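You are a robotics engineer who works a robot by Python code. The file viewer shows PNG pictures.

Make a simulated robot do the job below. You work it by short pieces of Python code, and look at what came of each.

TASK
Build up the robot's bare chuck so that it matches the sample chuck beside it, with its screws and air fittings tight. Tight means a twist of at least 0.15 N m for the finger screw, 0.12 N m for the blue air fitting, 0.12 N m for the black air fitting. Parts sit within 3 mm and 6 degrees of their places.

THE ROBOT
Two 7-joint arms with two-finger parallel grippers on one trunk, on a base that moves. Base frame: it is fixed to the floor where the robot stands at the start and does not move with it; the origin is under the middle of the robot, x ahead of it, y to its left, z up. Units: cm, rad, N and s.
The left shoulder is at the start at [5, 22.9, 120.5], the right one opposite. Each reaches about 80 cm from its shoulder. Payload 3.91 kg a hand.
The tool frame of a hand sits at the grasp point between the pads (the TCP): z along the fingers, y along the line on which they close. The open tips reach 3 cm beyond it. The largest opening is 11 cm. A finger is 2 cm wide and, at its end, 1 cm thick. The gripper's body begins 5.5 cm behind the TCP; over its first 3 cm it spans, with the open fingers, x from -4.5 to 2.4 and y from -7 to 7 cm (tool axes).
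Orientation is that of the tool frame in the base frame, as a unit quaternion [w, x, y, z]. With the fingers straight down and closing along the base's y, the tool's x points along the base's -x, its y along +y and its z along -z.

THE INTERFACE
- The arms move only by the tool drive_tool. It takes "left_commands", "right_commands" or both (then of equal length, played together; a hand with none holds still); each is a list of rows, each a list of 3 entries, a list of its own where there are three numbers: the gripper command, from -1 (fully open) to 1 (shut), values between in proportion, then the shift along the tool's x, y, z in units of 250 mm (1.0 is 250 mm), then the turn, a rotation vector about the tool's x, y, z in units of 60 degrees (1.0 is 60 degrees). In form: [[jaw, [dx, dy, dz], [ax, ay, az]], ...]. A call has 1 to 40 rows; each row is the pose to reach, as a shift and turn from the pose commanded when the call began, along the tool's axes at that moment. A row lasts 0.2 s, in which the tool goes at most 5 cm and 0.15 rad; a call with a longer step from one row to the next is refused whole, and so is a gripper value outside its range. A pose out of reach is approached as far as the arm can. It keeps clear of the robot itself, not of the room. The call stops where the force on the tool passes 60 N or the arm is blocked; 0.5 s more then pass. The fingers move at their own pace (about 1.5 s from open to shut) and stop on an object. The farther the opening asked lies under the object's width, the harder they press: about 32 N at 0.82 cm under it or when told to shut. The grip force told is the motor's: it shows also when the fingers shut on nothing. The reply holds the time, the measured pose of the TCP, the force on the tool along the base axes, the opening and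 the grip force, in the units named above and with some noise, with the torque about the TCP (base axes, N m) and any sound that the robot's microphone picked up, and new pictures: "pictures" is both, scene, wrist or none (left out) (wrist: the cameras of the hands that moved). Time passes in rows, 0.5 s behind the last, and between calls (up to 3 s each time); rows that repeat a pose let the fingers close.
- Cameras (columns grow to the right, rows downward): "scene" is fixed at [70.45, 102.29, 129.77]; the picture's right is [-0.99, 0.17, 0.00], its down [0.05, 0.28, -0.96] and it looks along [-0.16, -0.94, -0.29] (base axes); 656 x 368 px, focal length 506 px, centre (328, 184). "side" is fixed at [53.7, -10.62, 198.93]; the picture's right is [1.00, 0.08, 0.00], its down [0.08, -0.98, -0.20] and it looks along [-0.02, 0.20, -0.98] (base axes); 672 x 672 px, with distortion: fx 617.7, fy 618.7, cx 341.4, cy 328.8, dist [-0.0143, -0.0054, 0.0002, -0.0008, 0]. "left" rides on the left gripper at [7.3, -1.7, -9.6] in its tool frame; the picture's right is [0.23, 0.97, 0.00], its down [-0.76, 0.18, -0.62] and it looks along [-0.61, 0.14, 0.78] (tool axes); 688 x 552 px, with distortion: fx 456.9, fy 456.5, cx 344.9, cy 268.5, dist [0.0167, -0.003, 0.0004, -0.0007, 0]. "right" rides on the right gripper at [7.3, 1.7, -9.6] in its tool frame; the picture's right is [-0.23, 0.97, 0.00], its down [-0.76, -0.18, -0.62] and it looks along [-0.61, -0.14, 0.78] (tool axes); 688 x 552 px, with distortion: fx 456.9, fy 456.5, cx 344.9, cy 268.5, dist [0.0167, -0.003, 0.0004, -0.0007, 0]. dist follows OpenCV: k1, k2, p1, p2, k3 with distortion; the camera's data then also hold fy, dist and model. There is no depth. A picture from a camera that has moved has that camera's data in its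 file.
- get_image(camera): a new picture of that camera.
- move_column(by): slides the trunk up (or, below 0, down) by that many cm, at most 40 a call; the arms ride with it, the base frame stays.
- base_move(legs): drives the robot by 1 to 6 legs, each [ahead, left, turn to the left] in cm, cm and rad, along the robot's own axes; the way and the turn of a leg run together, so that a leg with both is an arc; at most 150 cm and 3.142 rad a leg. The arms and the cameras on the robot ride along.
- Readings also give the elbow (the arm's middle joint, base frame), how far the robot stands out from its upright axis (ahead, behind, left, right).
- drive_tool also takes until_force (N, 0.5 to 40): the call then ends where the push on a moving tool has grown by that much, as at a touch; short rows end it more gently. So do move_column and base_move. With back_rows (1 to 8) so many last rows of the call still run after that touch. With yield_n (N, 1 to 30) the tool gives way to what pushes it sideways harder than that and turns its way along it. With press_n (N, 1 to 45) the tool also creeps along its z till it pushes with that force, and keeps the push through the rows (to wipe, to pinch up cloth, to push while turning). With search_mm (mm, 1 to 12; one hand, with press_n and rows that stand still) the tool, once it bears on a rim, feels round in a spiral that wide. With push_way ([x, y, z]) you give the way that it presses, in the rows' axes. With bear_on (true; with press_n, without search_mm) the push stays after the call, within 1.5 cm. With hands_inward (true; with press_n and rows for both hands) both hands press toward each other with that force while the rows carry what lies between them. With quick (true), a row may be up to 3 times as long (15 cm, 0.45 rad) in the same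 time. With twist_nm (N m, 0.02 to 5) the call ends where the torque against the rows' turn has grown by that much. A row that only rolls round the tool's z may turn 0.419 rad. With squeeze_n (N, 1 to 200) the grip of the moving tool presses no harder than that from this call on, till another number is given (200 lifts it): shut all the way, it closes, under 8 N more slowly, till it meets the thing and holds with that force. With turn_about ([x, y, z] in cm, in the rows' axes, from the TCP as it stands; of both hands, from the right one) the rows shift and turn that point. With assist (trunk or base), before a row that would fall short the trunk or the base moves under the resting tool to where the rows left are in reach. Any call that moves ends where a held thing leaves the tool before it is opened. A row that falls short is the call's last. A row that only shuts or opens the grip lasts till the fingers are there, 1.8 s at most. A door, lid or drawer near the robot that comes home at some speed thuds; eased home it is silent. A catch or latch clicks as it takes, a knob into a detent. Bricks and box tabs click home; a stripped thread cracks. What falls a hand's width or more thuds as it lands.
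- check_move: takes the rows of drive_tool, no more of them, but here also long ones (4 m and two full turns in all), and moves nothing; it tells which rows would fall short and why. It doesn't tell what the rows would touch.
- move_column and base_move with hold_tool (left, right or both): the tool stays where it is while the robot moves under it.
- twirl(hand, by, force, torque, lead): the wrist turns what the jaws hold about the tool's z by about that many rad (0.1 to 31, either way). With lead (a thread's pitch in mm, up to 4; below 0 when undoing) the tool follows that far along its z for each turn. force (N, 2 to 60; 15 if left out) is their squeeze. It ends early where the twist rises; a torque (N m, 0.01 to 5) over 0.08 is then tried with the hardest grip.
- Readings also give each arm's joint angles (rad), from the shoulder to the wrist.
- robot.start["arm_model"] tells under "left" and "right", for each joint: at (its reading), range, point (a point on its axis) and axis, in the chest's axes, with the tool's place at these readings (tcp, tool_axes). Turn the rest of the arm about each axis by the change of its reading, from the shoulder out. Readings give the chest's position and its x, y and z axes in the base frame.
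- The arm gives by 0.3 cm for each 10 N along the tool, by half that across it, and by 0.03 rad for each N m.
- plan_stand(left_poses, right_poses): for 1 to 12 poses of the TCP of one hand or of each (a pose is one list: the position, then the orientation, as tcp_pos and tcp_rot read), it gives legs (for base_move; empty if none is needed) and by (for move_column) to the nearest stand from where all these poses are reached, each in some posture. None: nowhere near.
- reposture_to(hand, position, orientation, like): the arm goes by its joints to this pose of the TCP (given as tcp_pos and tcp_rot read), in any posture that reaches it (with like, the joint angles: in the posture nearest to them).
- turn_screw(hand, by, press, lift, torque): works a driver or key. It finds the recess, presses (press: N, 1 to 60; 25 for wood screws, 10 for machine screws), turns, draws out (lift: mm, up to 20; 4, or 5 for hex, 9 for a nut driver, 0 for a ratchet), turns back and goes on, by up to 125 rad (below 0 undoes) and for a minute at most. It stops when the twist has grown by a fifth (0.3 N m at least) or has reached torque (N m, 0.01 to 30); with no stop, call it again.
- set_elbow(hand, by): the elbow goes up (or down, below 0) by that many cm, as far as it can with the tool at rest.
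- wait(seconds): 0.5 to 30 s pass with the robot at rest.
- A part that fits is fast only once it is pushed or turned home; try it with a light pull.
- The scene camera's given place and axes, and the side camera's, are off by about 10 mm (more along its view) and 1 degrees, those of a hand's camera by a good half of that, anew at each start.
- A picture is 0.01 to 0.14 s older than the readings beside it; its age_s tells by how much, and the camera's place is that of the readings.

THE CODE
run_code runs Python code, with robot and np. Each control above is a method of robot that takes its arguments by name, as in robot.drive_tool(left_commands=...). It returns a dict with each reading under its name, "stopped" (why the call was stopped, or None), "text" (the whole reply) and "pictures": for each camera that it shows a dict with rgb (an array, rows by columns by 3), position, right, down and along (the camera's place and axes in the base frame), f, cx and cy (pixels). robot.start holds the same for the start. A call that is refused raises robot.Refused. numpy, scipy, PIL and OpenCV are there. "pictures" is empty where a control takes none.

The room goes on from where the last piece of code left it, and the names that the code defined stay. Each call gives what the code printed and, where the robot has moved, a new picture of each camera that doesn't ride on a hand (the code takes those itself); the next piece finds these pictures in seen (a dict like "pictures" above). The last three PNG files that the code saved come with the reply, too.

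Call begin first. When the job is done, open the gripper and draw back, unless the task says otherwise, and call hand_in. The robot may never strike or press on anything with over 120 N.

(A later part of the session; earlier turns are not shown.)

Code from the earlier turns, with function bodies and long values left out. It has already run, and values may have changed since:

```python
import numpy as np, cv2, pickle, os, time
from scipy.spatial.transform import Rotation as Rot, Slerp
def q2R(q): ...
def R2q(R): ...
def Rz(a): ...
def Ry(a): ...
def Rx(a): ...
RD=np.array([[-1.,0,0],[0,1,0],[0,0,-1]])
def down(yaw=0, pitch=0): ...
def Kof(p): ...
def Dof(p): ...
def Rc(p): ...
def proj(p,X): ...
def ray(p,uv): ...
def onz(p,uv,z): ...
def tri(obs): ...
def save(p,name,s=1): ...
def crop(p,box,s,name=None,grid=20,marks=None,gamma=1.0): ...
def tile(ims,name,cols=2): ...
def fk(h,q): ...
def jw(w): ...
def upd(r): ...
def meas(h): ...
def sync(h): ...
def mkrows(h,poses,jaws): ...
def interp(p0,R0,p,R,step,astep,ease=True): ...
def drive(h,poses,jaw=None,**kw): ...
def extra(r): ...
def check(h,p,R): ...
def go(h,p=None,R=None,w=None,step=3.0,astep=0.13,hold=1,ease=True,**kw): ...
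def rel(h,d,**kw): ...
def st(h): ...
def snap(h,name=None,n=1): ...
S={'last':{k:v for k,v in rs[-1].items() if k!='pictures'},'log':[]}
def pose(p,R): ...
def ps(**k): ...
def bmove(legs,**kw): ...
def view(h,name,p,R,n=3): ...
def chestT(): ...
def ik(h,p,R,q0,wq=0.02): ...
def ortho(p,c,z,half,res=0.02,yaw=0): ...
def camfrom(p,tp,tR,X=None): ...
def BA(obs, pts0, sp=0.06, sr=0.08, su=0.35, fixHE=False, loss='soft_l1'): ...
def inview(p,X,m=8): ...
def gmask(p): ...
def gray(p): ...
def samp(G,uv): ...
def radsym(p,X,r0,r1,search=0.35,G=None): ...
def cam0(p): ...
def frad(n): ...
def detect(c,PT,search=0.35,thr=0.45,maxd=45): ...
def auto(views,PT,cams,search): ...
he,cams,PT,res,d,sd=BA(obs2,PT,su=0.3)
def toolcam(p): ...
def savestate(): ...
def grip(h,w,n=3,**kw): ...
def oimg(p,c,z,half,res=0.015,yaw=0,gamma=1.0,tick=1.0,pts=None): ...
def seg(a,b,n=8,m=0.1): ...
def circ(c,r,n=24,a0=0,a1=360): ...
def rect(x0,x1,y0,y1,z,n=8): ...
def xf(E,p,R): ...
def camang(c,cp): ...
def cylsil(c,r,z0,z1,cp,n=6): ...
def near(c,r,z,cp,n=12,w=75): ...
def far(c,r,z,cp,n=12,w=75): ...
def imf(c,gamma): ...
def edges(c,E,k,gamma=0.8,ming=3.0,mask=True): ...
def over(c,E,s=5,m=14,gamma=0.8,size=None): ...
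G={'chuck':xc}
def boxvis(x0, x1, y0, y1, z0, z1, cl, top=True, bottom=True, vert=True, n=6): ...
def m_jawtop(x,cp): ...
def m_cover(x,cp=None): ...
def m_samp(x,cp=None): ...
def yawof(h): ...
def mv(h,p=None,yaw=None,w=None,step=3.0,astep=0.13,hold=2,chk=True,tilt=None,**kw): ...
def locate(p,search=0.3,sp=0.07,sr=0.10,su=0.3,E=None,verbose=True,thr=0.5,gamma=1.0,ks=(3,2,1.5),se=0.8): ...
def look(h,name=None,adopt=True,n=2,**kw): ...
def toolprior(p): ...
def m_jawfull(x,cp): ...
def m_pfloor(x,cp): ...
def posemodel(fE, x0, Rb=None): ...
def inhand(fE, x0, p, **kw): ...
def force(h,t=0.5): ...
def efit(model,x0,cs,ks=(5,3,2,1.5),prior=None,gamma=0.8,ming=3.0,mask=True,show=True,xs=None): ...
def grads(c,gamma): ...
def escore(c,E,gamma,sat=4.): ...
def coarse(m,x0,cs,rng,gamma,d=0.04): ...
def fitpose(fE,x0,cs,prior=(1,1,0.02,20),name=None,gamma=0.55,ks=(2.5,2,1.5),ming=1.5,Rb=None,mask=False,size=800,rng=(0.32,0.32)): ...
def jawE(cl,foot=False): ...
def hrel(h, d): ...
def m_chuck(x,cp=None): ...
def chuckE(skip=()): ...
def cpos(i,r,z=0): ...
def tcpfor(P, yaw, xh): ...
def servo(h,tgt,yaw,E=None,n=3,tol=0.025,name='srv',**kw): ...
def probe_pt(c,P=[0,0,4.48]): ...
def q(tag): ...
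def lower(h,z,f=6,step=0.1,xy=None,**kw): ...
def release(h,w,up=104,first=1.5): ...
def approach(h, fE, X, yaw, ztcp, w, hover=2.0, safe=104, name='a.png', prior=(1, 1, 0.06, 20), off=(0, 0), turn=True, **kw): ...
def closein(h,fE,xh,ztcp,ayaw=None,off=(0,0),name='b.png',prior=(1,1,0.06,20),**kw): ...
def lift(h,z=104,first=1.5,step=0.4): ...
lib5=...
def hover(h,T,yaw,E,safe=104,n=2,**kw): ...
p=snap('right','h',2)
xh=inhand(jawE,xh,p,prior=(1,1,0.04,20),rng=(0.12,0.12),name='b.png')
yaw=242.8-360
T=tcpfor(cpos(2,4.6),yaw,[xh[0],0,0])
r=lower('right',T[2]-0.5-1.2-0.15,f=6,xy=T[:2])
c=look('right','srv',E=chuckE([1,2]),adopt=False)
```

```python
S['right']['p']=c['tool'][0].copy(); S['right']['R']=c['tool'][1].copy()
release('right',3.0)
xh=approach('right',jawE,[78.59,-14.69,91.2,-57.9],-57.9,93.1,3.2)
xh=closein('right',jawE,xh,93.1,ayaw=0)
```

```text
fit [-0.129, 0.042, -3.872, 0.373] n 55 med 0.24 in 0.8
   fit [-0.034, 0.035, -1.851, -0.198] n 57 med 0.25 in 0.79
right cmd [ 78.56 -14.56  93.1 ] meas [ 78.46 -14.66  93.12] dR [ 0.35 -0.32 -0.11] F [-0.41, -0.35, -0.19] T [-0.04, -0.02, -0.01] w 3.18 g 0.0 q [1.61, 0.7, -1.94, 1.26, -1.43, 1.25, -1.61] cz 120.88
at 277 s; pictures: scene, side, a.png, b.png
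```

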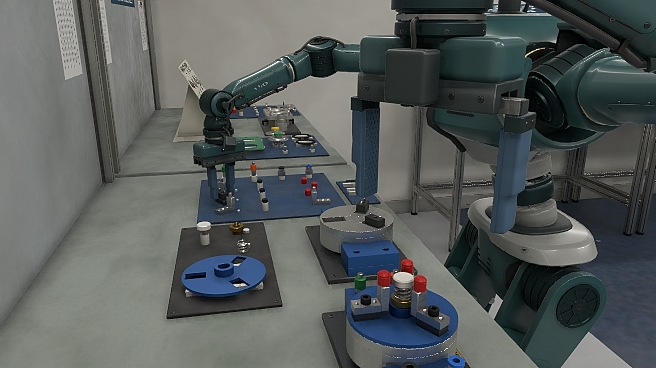

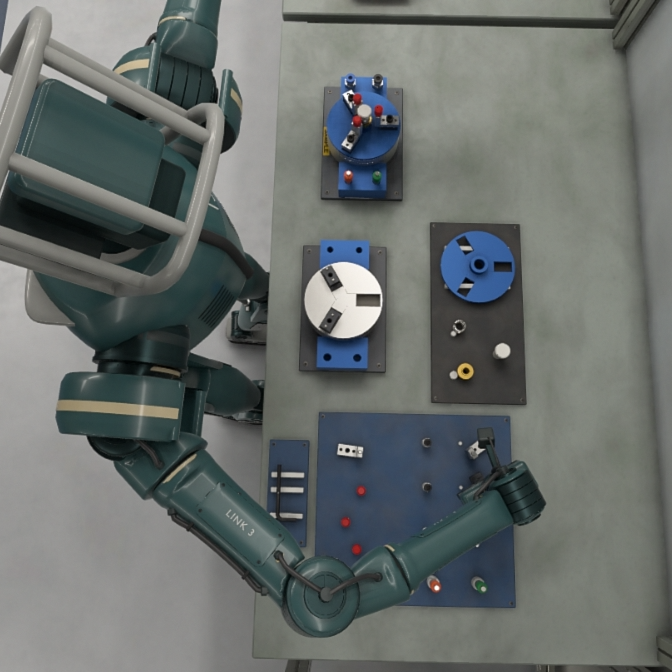

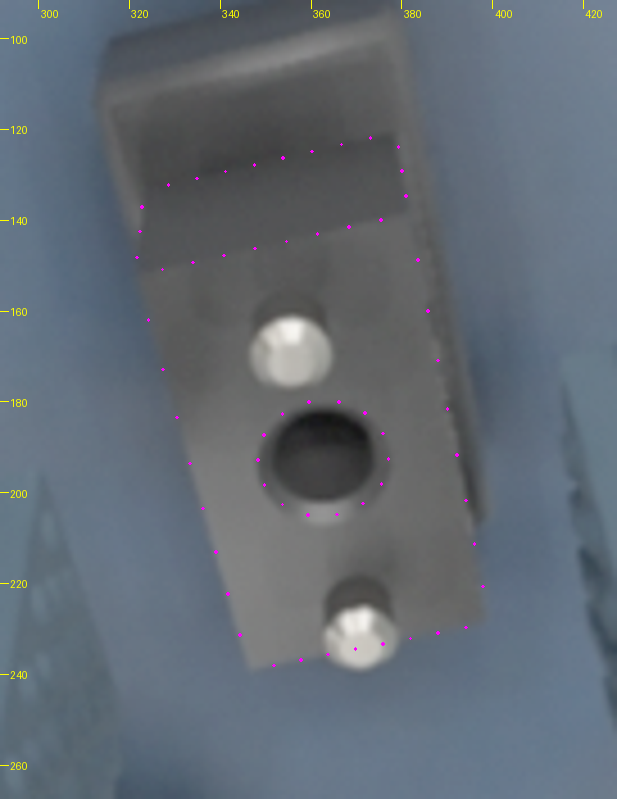

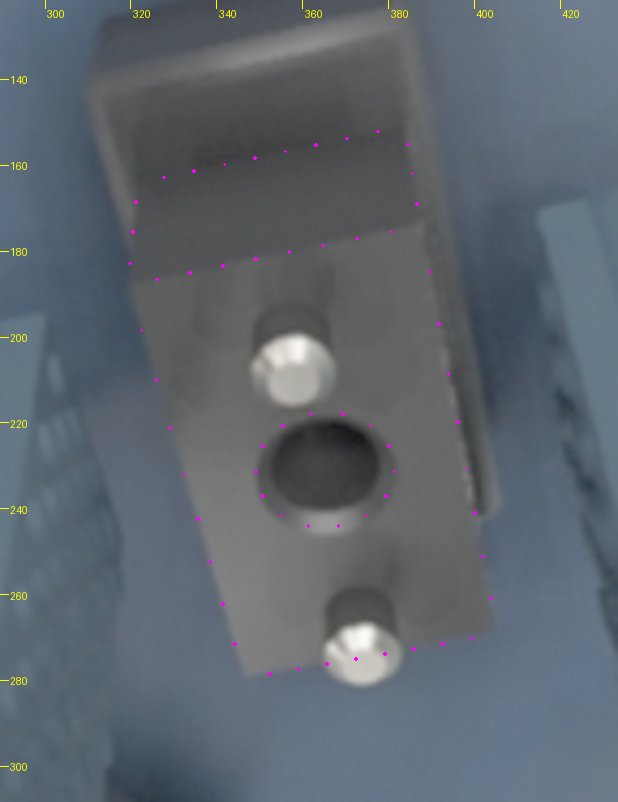

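```python
lib5+=r'''
def blend(h,g=0.3):
    mp,mR=meas(h); S[h]['p']=S[h]['p']+g*(mp-S[h]['p'])
    S[h]['R']=Rot.from_rotvec(g*Rot.from_matrix(mR@S[h]['R'].T).as_rotvec()).as_matrix()@S[h]['R']
if '_mv0' not in globals(): _mv0=mv
def mv(h,p=None,yaw=None,**kw):
    d=0 if p is None else np.linalg.norm(np.array(p)-S[h]['p'])
    r=_mv0(h,p,yaw,**kw)
    if d>4 and not r['stopped']: blend(h)
    return r
def lower(h,z,f=6,step=0.1,xy=None,**kw):
    p=S[h]['p'].copy(); p0=p.copy(); R=S[h]['R'].copy()
    if xy is not None: p[:2]=xy[:2]
    p[2]=z; n=max(1,int(np.ceil(abs(p0[2]-z)/step))); m=min(n,2)
    ps=[(np.r_[p0[:2]+(p[:2]-p0[:2])*min(1,(i+1)/m),p0[2]+(z-p0[2])*(i+1)/n],R) for i in range(n)]
    r=drive(h,ps+[ps[-1]],None,until_force=f,**kw); e=extra(r)
    if r['stopped']: S[h]['R']=R; S[h]['p'][:2]=p[:2]
    e=' / '.join(x for x in e.split(' / ') if 'joints allow' not in x and not x.startswith('stopped'))
    if e: print('  ',e)
    F0=r[h+'_ft_force']; F=force(h); mp=meas(h)[0]; print('   lower: meas',mp,'F',F0,F,'T',S['last'][h+'_wrist_torque'],'w',S['last'][h+'_grip_width'])
    return r
'''
open('lib5.py','w').write(lib5); exec(lib5)
grip('right',0,4); lift('right'); st('right'); p=snap('right','h',2); xh=inhand(jawE,xh,p,prior=(1,1,0.04,20),rng=(0.12,0.12),name='b.png')
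yaw=2.8; T=tcpfor(cpos(0,4.6),yaw,[xh[0],0,0]); T[2]=94.73-xh[2]+2.6+0.5
c=hover('right',T,yaw,chuckE([0,1,2]))
r=lower('right',T[2]-0.5-1.2-0.15,f=6,xy=T[:2]); print('expected',T[2]-1.7)
c=look('right','srv',E=chuckE([0,1,2]),adopt=False); crop(c,(200,60,560,400),3,'a.png',gamma=0.7)
```

```text
right cmd [ 78.56 -14.59 103.98] meas [ 78.56 -14.65 103.94] dR [ 0.1  -0.15 -0.08] F [-0.29, 0.33, -0.82] T [-0.06, 0.03, -0.03] w 1.79 g 31.8 q [1.81, 0.73, -1.9, 1.3, -1.35, 1.45, -1.6] cz 120.68
   fit [-0.041, 0.021, -1.853, 0.041] n 49 med 0.53 in 0.59
   loc ['Cnr', 'Hf2', 'Hs2', 'Pfl', 'Pfr'] [0.0, 1.1, 0.3, 0.9, 0.2] edges 17 med 0.09 tool [57.241 15.691 99.691] -cmd [0.021 0.043 0.003] dR [ 0.08 -0.1  -0.02]
  STOP: stopped in row 18 (right hand): the force on the tool changed by as much as was asked; the commanded pose now lies on the row's line, as far along as the tool got
   lower: meas [57.19 15.57 98.25] F [0.2, -0.5, 0.0] [-0.39  1.55  0.45] T [0.07, 0.06, 0.03] w 1.79
expected 97.98347930705957
   loc ['Cnr', 'Hs2', 'Pfl', 'Pfr'] [0.1, 0.3, 0.2, 0.4] edges 18 med 0.14 tool [57.269 15.57  98.266] -cmd [ 0.011 -0.086  0.016] dR [0.22 0.09 0.04]
at 293 s; pictures: scene, side, b.png, a.png
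```

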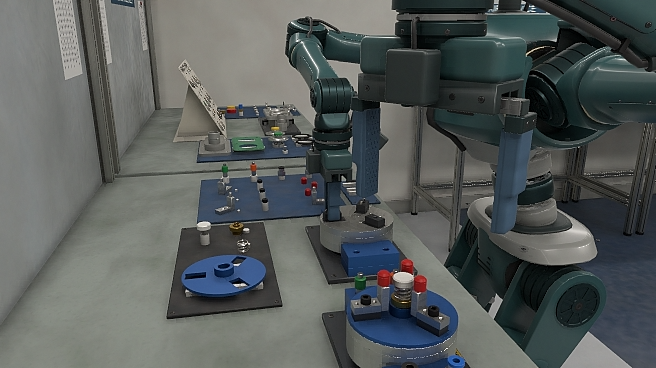

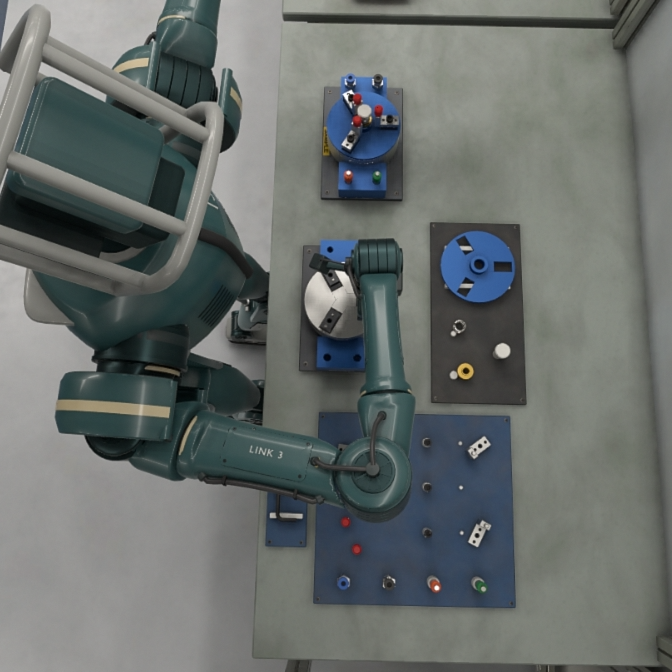

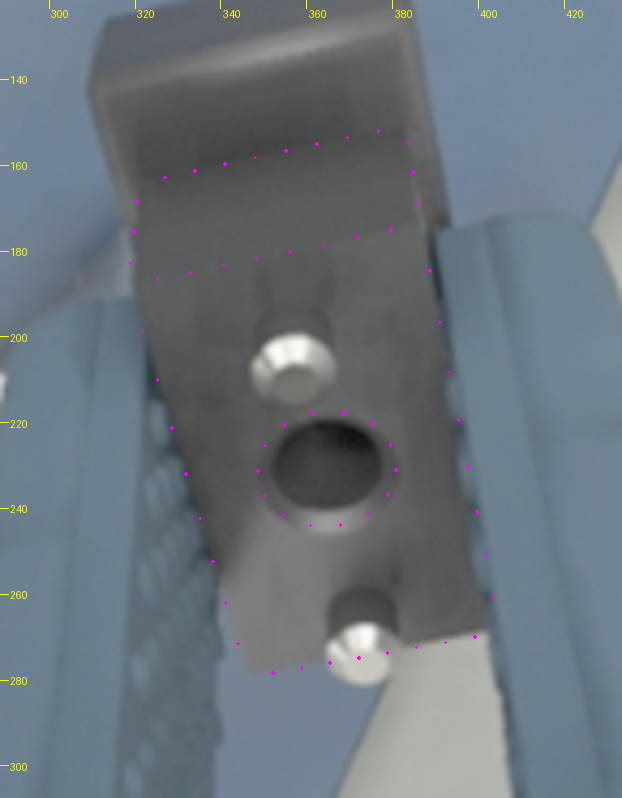

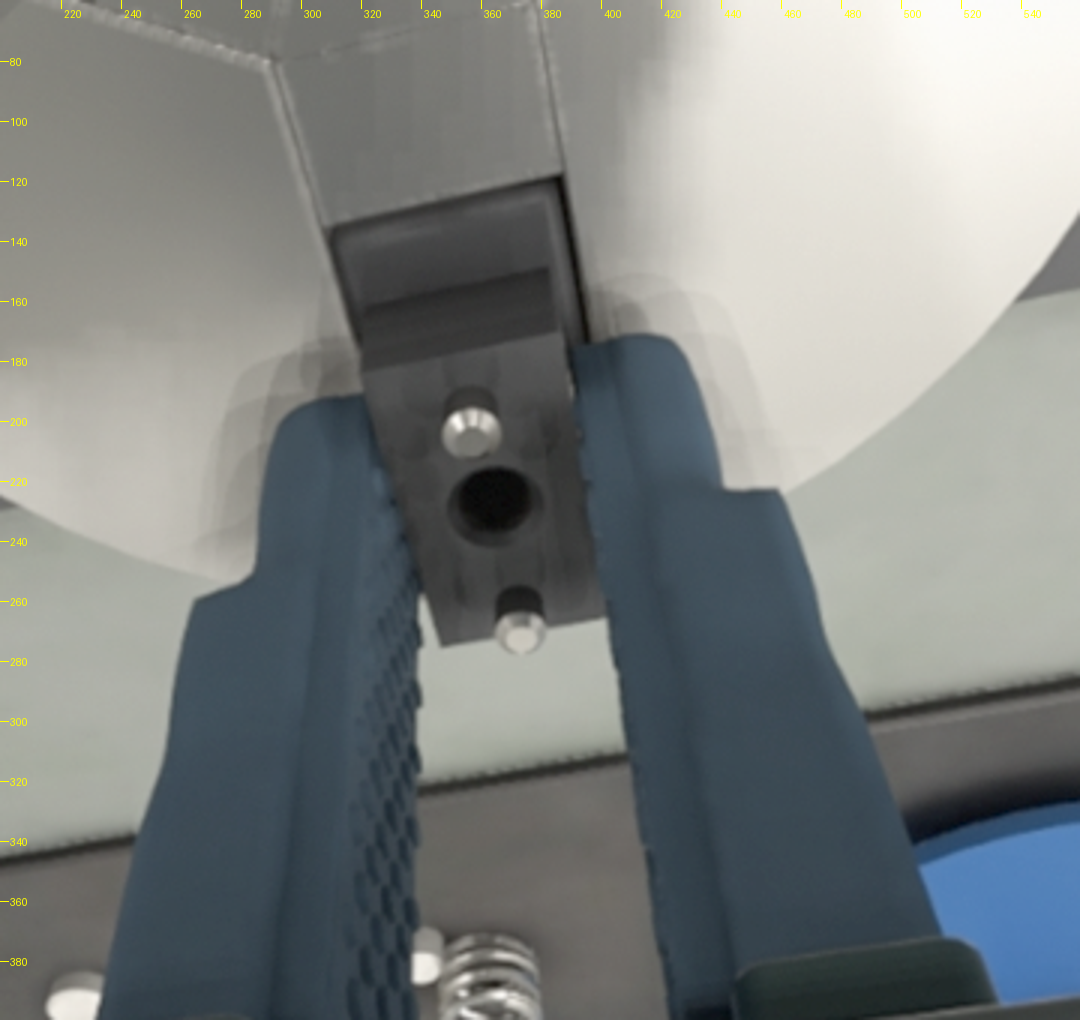

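```python
release('right',3.0)
Ec=chuckE([0,1,2])
mv('right',[50.5,15,106],2.8,w=9); force('right'); c1=look('right','A2',E=Ec)
mv('right',[53,13,106],70); force('right'); c2=look('right','A3',E=Ec)
mv('right',[53,17,106],-80); force('right'); c3=look('right','A4',E=Ec)
for i in range(3):
    x=fitpose(jawE,[*cpos(i,4.6)[:2],96.13,2.8+120*i],[c1,c2,c3],prior=(1,1,1,20),name='abc'[i]+'.png',rng=(0.1,0.1),size=500,mask=True); print(cpos(i,4.6))
```

```text
loc ['Hf1', 'Hf2', 'Hs1', 'Pfr', 'Pnr', 'Tnl'] [0.2, 0.9, 0.1, 1.4, 0.2, 0.2] edges 39 med 0.11 tool [ 50.532  14.918 106.087] -cmd [ 0.068 -0.058  0.069] dR [ 0.11 -0.04 -0.  ]
   loc ['Cnl', 'Hf1', 'Hf2', 'Pfl', 'Pfr', 'Sfr'] [2.1, 0.1, 0.1, 0.2, 0.1, 0.4] edges 33 med 0.14 tool [ 52.989  12.99  105.99 ] -cmd [-0.011 -0.01  -0.01 ] dR [-0.15  0.17 -0.16]
   loc ['Hs1', 'Hs2', 'Kfl', 'Knl', 'Pfr', 'Pnr', 'Tnl'] [0.1, 0.2, 0.2, 0.2, 0.1, 0.2, 0.3] edges 35 med 0.11 tool [ 53.002  17.05  105.995] -cmd [0.023 0.05  0.01 ] dR [0.   0.   0.17]
   fit [57.256, 15.6, 96.133, 2.635] n 191 med 0.23 in 0.74
[57.217 15.654  0.   ]
   fit [50.098, 19.262, 96.13, 122.741] n 187 med 0.33 in 0.82
[50.13  19.294  0.   ]
   fit [50.537, 11.262, 96.101, 243.083] n 163 med 0.25 in 0.74
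[50.521 11.336  0.   ]
at 308 s; pictures: scene, side, a.png, b.png, c.png
```

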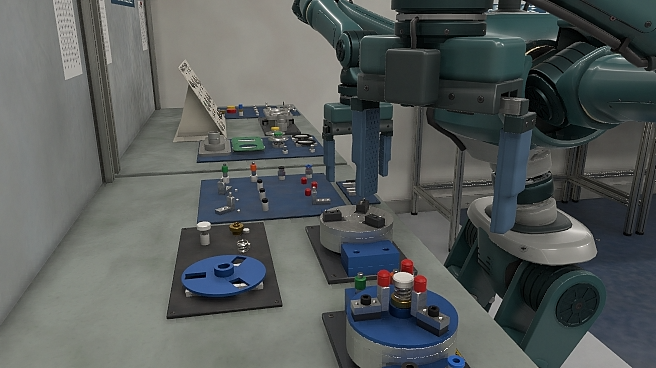

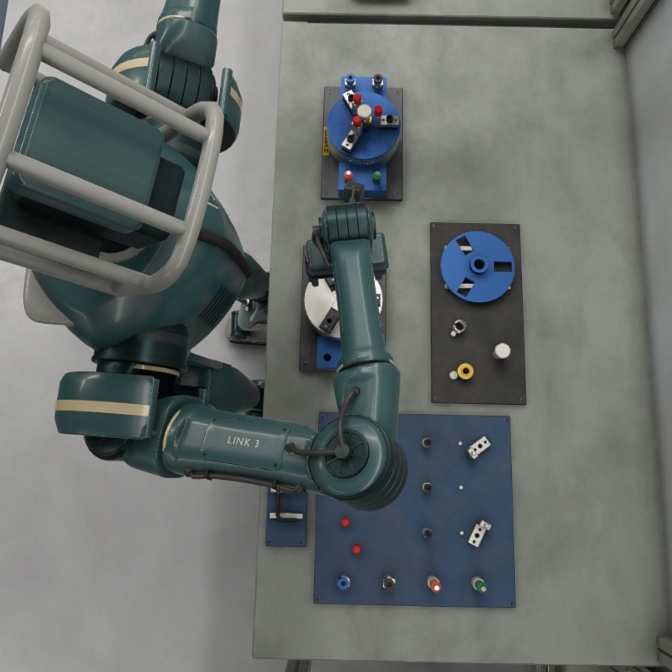

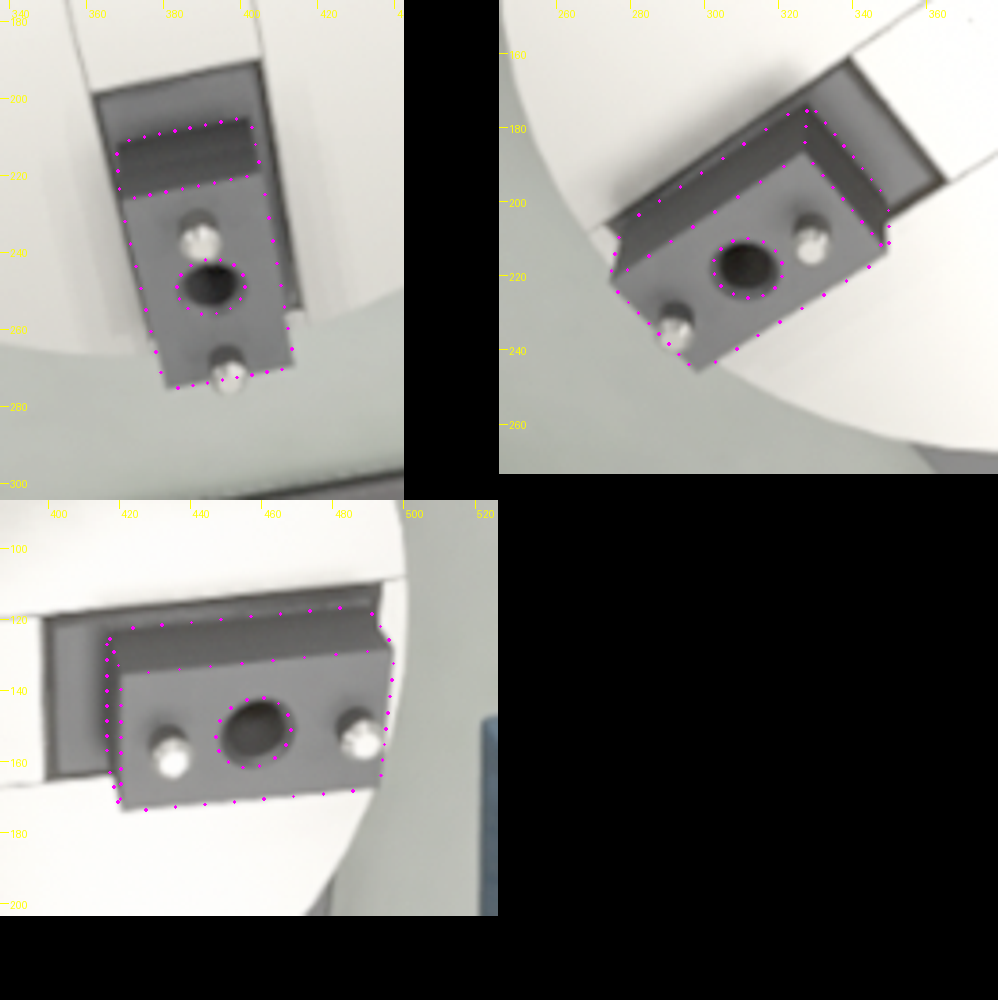

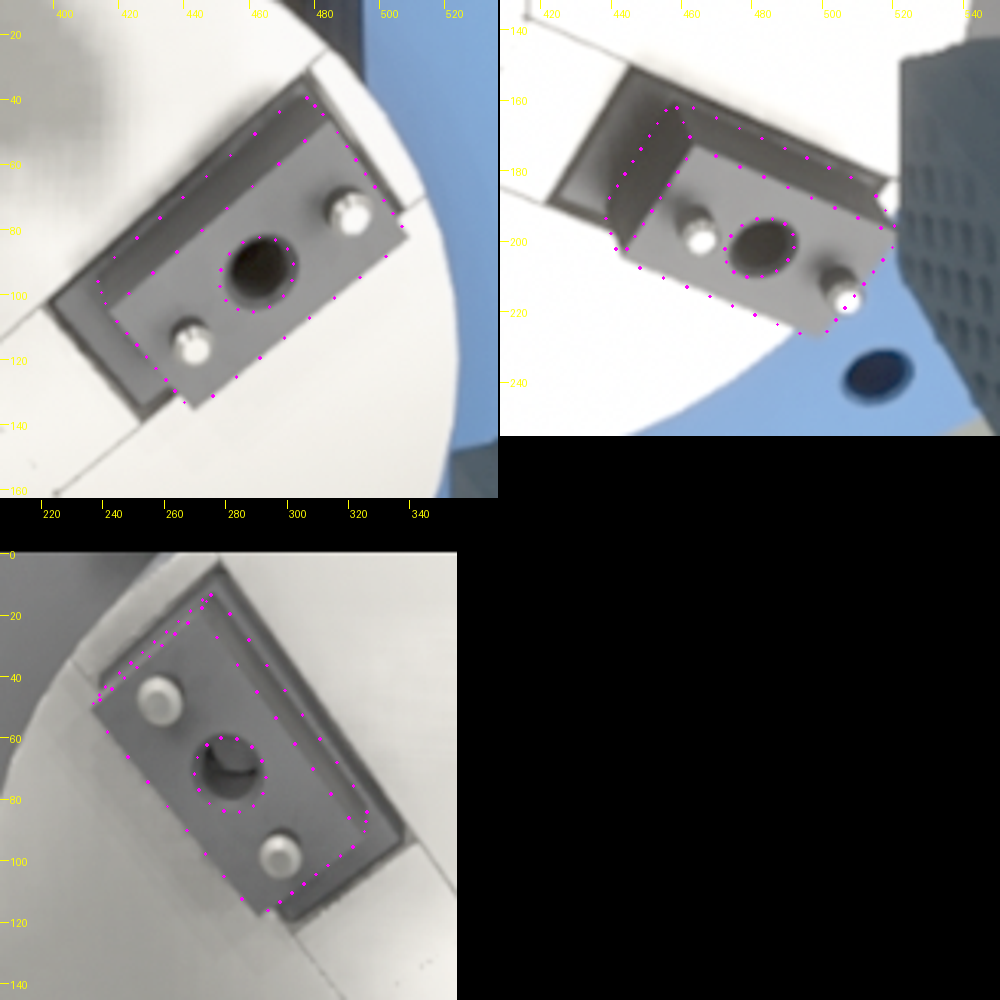

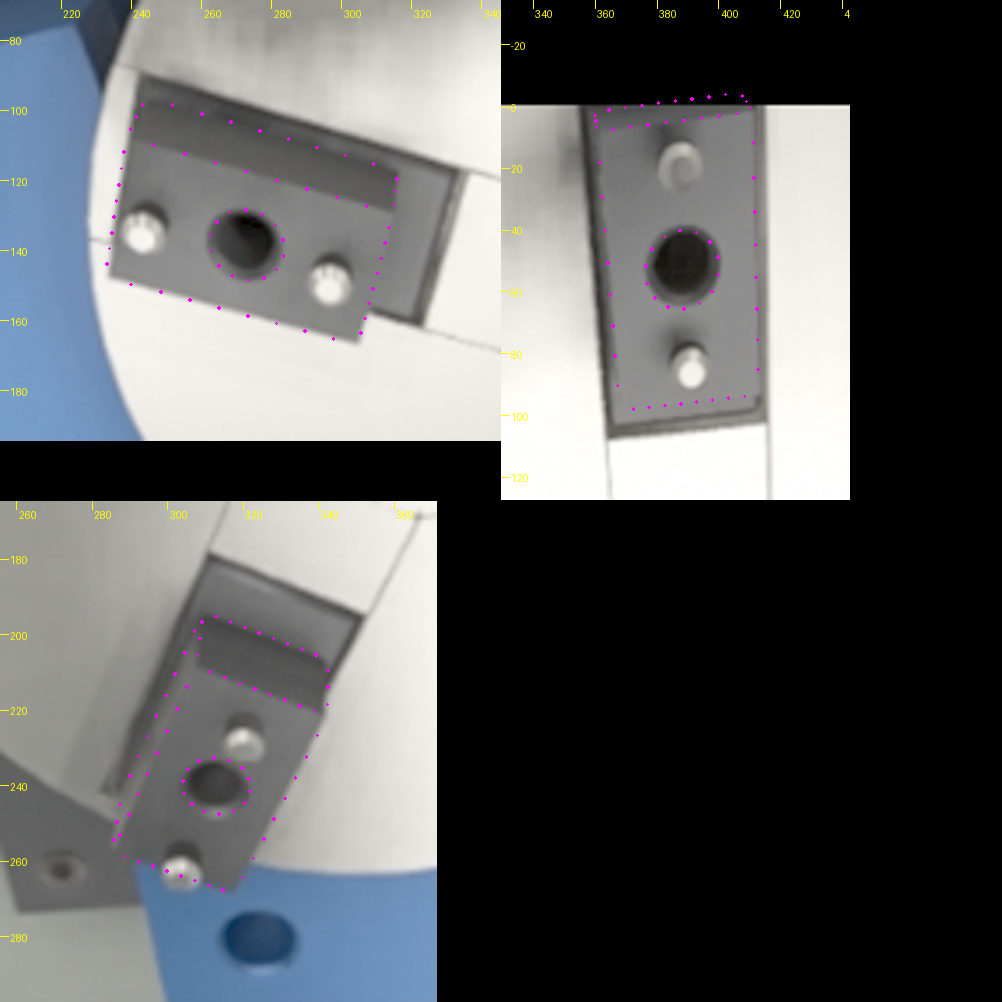

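```python
G['jaws']=np.array([[57.256,15.6,96.13,2.7],[50.098,19.262,96.13,122.75],[50.537,11.262,96.13,243.0]]); savestate()
mv('right',[56,-20,110],-40,w=4)
lib5+=r'''
def coverE(cl=None):
    return m_cover([0,0,0,0,*G['cover'][4:]])
def m_cover(x,cp=None):
    cx,cy,z,a,r0,r1,w,R,hz,ro,ri=x
    return np.vstack([xf(rect(r0,r1,-w/2,w/2,0),(cx,cy,z),Rz(a+120*i)) for i in range(3)]+[circ((cx,cy,z),R,36),circ((cx,cy,z+hz),ro,20),circ((cx,cy,z+hz),ri,16)])
'''
open('lib5.py','w').write(lib5); exec(lib5)
sync('left'); S['left']['yaw']=40
mv('left',[66,40,112],20,w=4.6); mv('left',[74,26,106],2.8); force('left'); c=look('left','C0')
xh=approach('left',coverE,G['cover'][:4],2.8,93.42,4.6,gamma=0.7,mask=True,safe=102)
xh=closein('left',coverE,xh,93.42,ayaw=0,gamma=0.7,mask=True)
```

```text
loc ['Cnl'] [0.1]  tool [ 74.052  25.969 106.011] -cmd [0.04  0.014 0.014] dR [ 0.12 -0.09 -0.01]
   fit [-0.092, 0.166, -5.391, 0.043] n 152 med 0.32 in 0.82
   fit [-0.097, -0.102, -3.444, 0.046] n 147 med 0.38 in 0.73
left cmd [76.63 24.7  93.42] meas [76.7  24.7  93.52] dR [-0.23 -0.12 -0.16] F [0.03, 0.02, -0.01] T [0.0, -0.02, 0.02] w 4.55 g 0.0 q [1.7, 0.32, -2.09, 1.3, -1.3, 1.16, -2.21] cz 120.99
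at 325 s; pictures: scene, side, a.png, b.png
```

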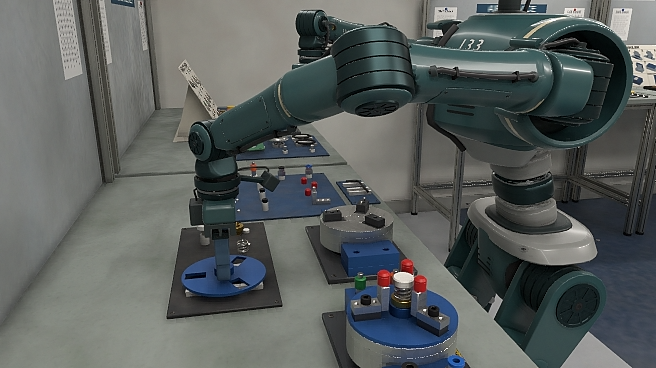

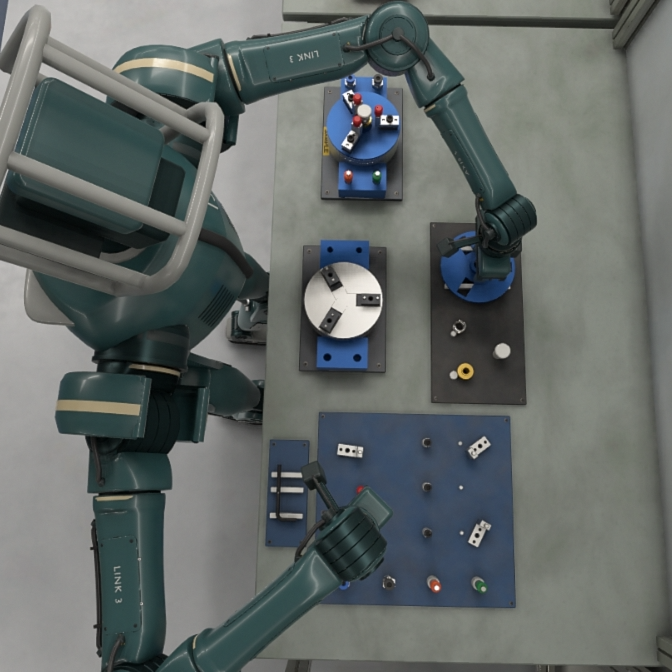

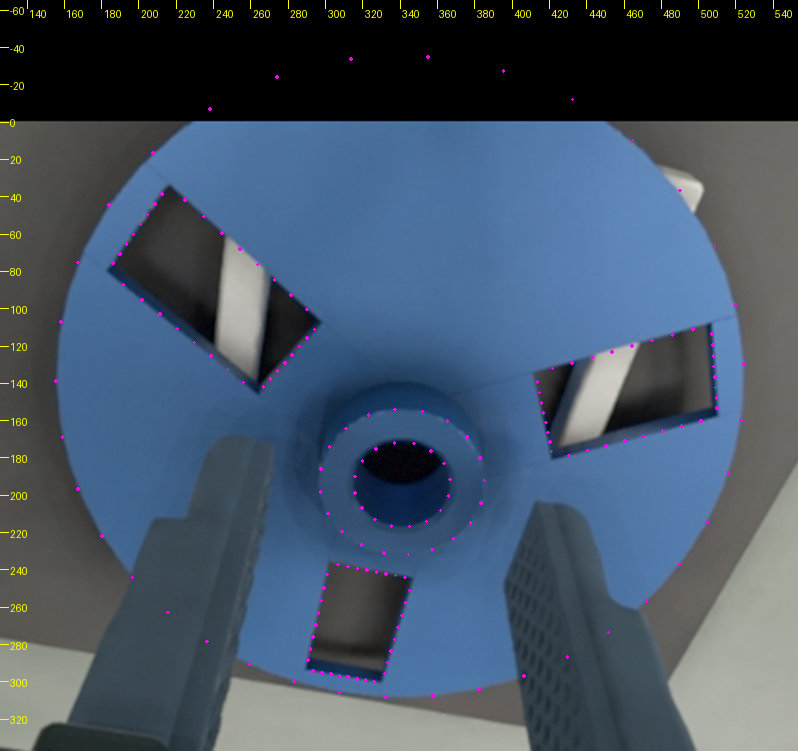

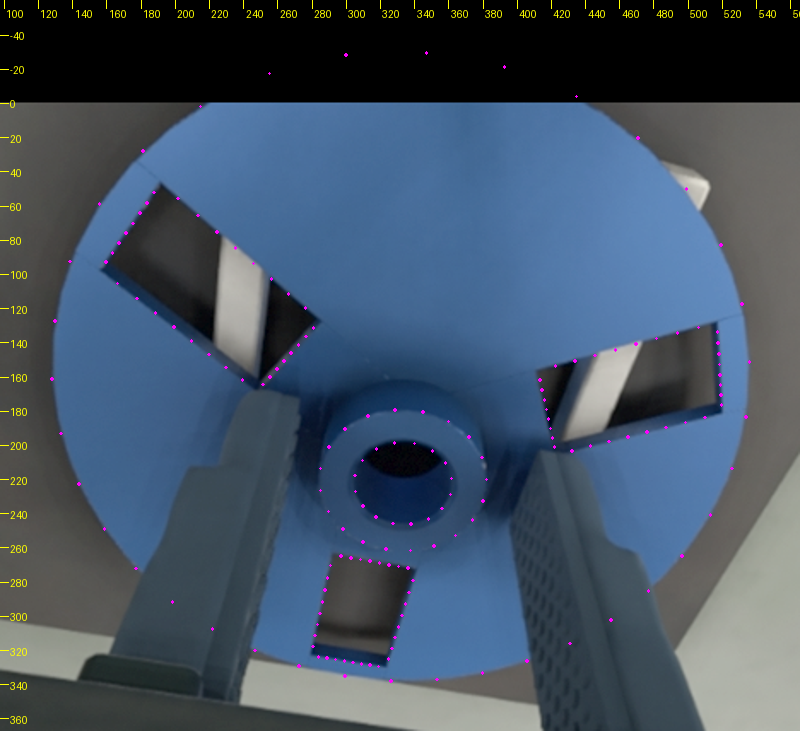

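```python
mv('left',hrel('left',[xh[0],xh[1],0]),step=0.2); force('left')
p=snap('left','h',2); xh=inhand(coverE,[0,0,xh[2],0],p,prior=(1,1,0.1,20),gamma=0.7,mask=True,rng=(0.16,0.16))
grip('left',0,4); st('left'); lift('left',104); force('left'); st('left')
p=snap('left','h',3); xh=inhand(coverE,[*xh,0,0],p,prior=(1,1,0.3,20,3,3),gamma=0.7,mask=True,rng=(0.16,0.16),name='a.png',size=1100)
```

```text
fit [-0.063, 0.002, -3.461, 0.013] n 147 med 0.38 in 0.78
left cmd [76.54 24.6  93.42] meas [76.73 24.64 93.52] dR [ 0.12 -0.11  0.07] F [-0.12, -0.07, 0.08] T [0.11, 0.02, -0.05] w 3.06 g 32.2 q [1.71, 0.32, -2.09, 1.3, -1.3, 1.16, -2.2] cz 120.99
left cmd [ 76.53  24.56 103.97] meas [ 76.54  24.49 103.89] dR [0.   0.   0.02] F [-0.12, 0.14, -1.69] T [-0.01, 0.01, 0.01] w 3.06 g 32.3 q [1.89, 0.35, -2.01, 1.34, -1.2, 1.33, -2.21] cz 120.93
   fit [-0.037, 0.034, -3.49, -0.526, 0.065, -0.122] n 139 med 0.51 in 0.65
at 332 s; pictures: scene, side, a.png
```

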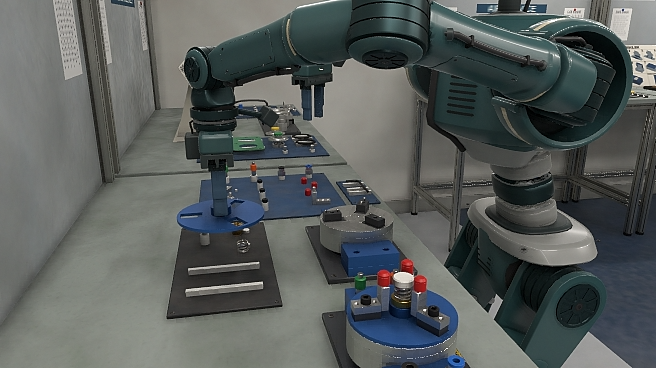

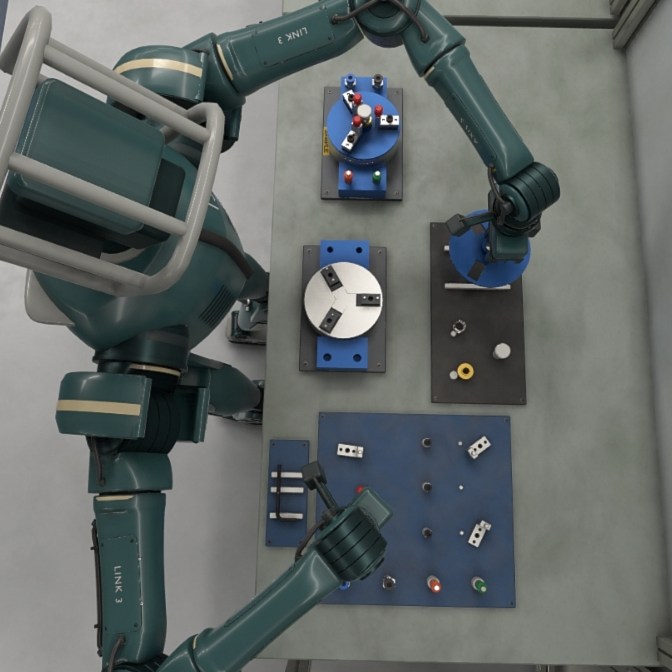

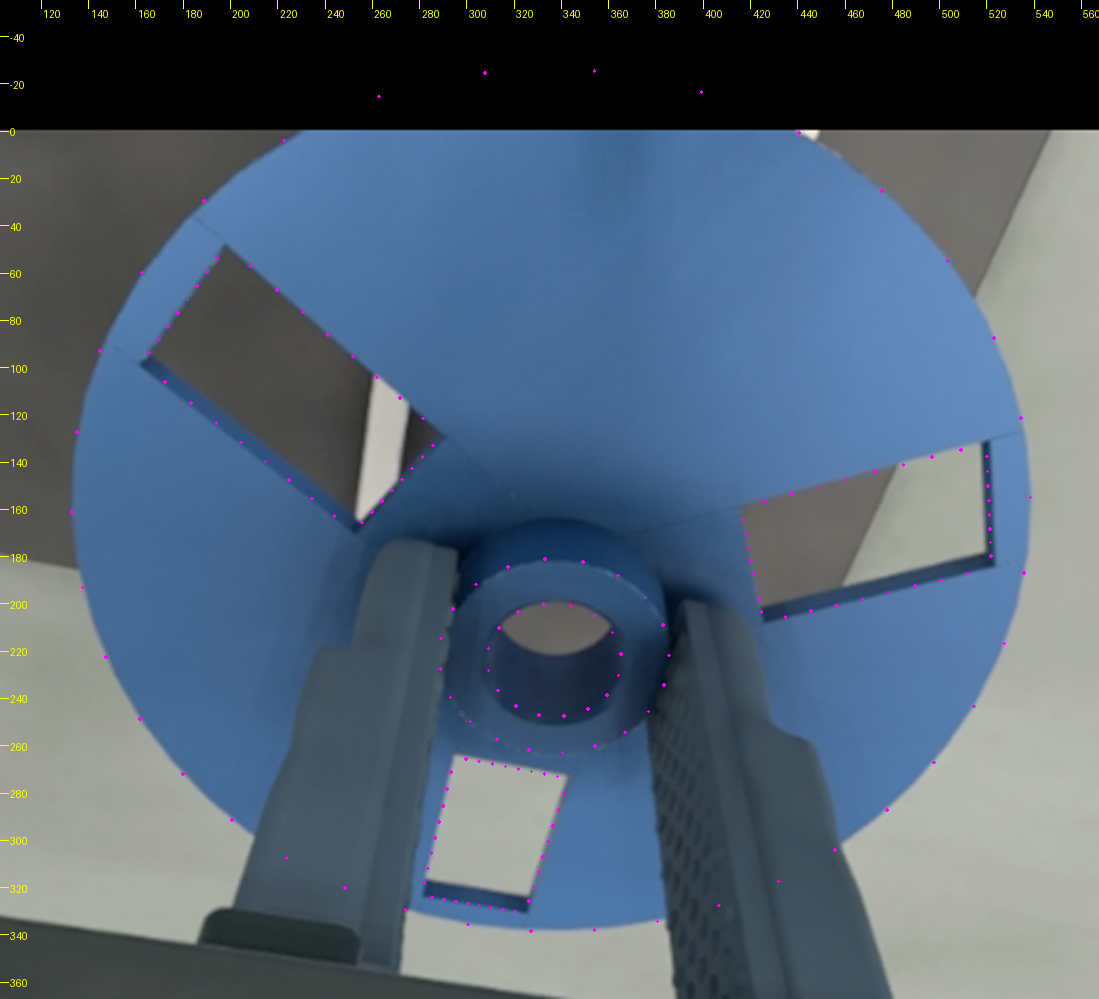

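```python
lib5+=r'''
def coverE2(cl,g):
    r0,r1,w,R,t=g; E=[]
    for i in range(3):
        Rr=Rz(120*i); c=Rr.T@np.round(cl,0); e=[rect(r0,r1,-w/2,w/2,0)]
        for (A,B,v) in(((r0,-w/2),(r0,w/2),c[0]>3+2.5),((r1,-w/2),(r1,w/2),c[0]<6.3-2.5),((r0,-w/2),(r1,-w/2),c[1]>-1+2.5),((r0,w/2),(r1,w/2),c[1]<1-2.5)):
            if v: e.append(seg((*A,-t),(*B,-t),8,0.2))
        E.append(xf(np.vstack(e),(0,0,0),Rr))
    E.append(circ((0,0,0),R,60))
    return np.vstack(E)
'''
exec(lib5)
tc=toolcam(p); cl=RD.T@tc['position']-xh[:3]
def mm(x,cp): return xf(coverE2(cl,x[6:]),RD@x[:3],RD@Rz(x[3])@Rx(x[4])@Ry(x[5]))
x=efit(mm,[*xh,2.93,6.28,1.96,6.8,0.45],[tc],prior=[1,1,1,5,2,2,.2,.2,.2,0.005,.3],gamma=0.7,ks=(3,2,1.5,1.2),ming=1.5)
over(tc,mm(x,None),size=1200).save('a.png')
```

```text
fit [-0.04, 0.055, -3.483, -0.396, -0.172, 0.004, 2.923, 6.292, 1.961, 6.8, 0.445] n 176 med 0.16 in 0.95
at 332 s; pictures: a.png
```

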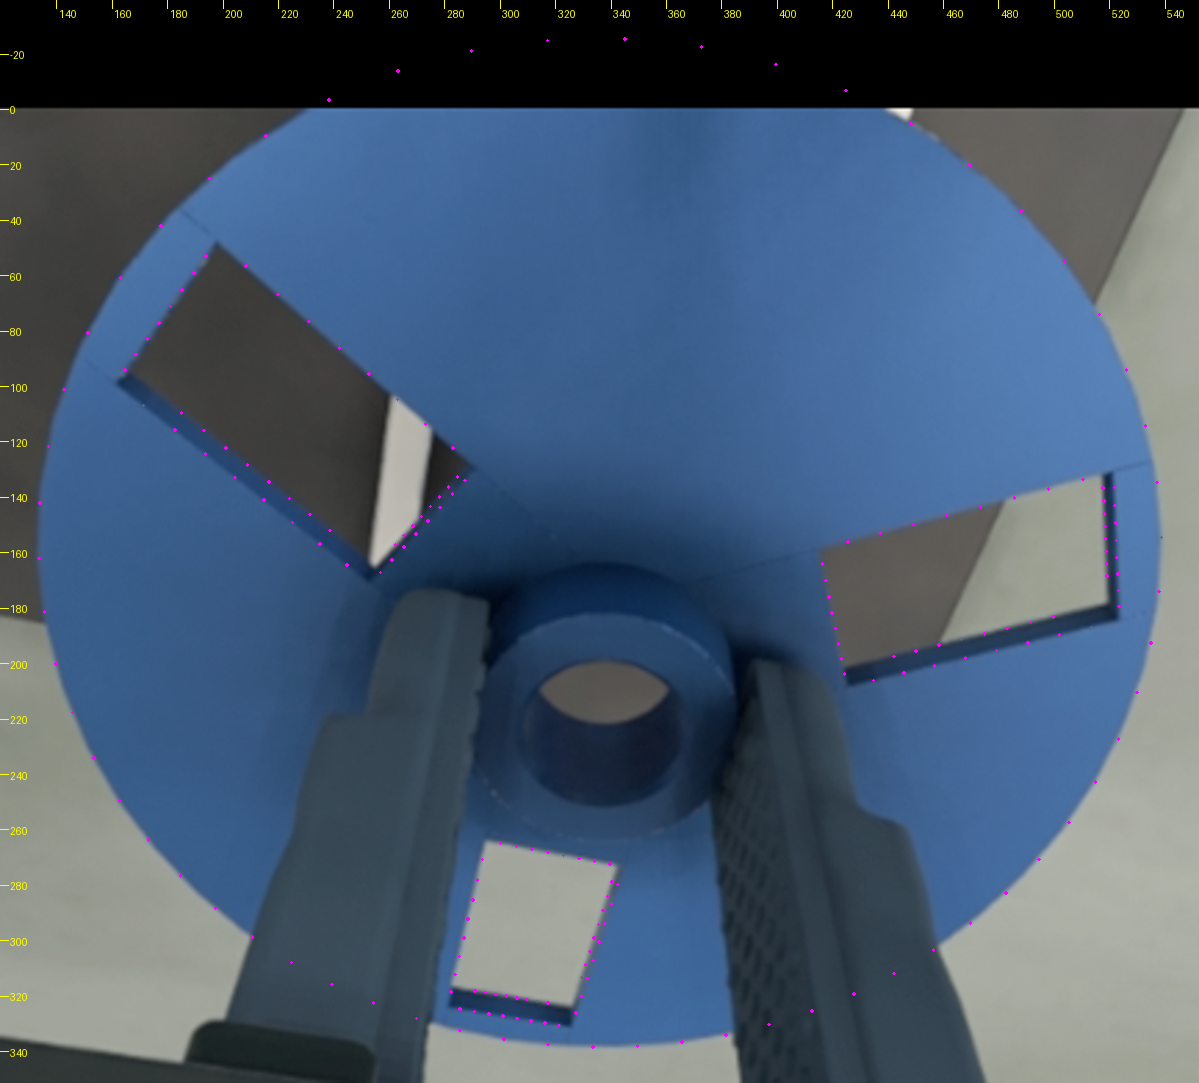

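```python
G['coverg']=x[6:].copy(); xh=x[:6].copy(); CE=mm(x,None)
yaw=2.8-xh[3]; T=tcpfor([52.627,15.395,0],yaw,[xh[0],xh[1],0]); T[2]=101.1
c=hover('left',T,yaw,None)
def jawsE(): return np.vstack([xf(np.vstack([circ((0,0,0),0.45,14),rect(-1.6,1.6,-.9,.9,0)]),j[:3],Rz(j[3])) for j in G['jaws']])
crop(c,(0,0,688,420),2.4,'a.png',marks=proj(c,np.vstack([jawsE()[:,:3],[PT[k] for k in('Hs1','Hs2','Hf1','Hf2','Pfl','Pfr')]])),gamma=0.6); st('left')
```

```text
loc ['Cnr', 'Hf1', 'Hs2', 'Pnl', 'Sfr'] [0.1, 0.4, 0.1, 0.2, 0.4]  tool [ 52.841  15.321 101.092] -cmd [ 0.171 -0.021 -0.008] dR [-0.02  0.02  0.26]
   loc ['Cnr', 'Hf1', 'Hs1', 'Hs2', 'Pnl', 'Sfr'] [0.0, 0.3, 2.6, 0.3, 0.5, 0.4]  tool [ 52.675  15.332 101.114] -cmd [ 0.005 -0.01   0.014] dR [-0.    0.05 -0.18]
left cmd [ 52.68  15.33 101.11] meas [ 52.56  15.37 101.23] dR [ 0.   -0.05 -0.04] F [-0.32, -0.4, -1.92] T [0.04, -0.03, -0.02] w 3.06 g 32.0 q [2.04, 0.22, -2.0, 2.14, -1.32, 1.07, -1.33] cz 120.95
at 337 s; pictures: scene, side, a.png
```

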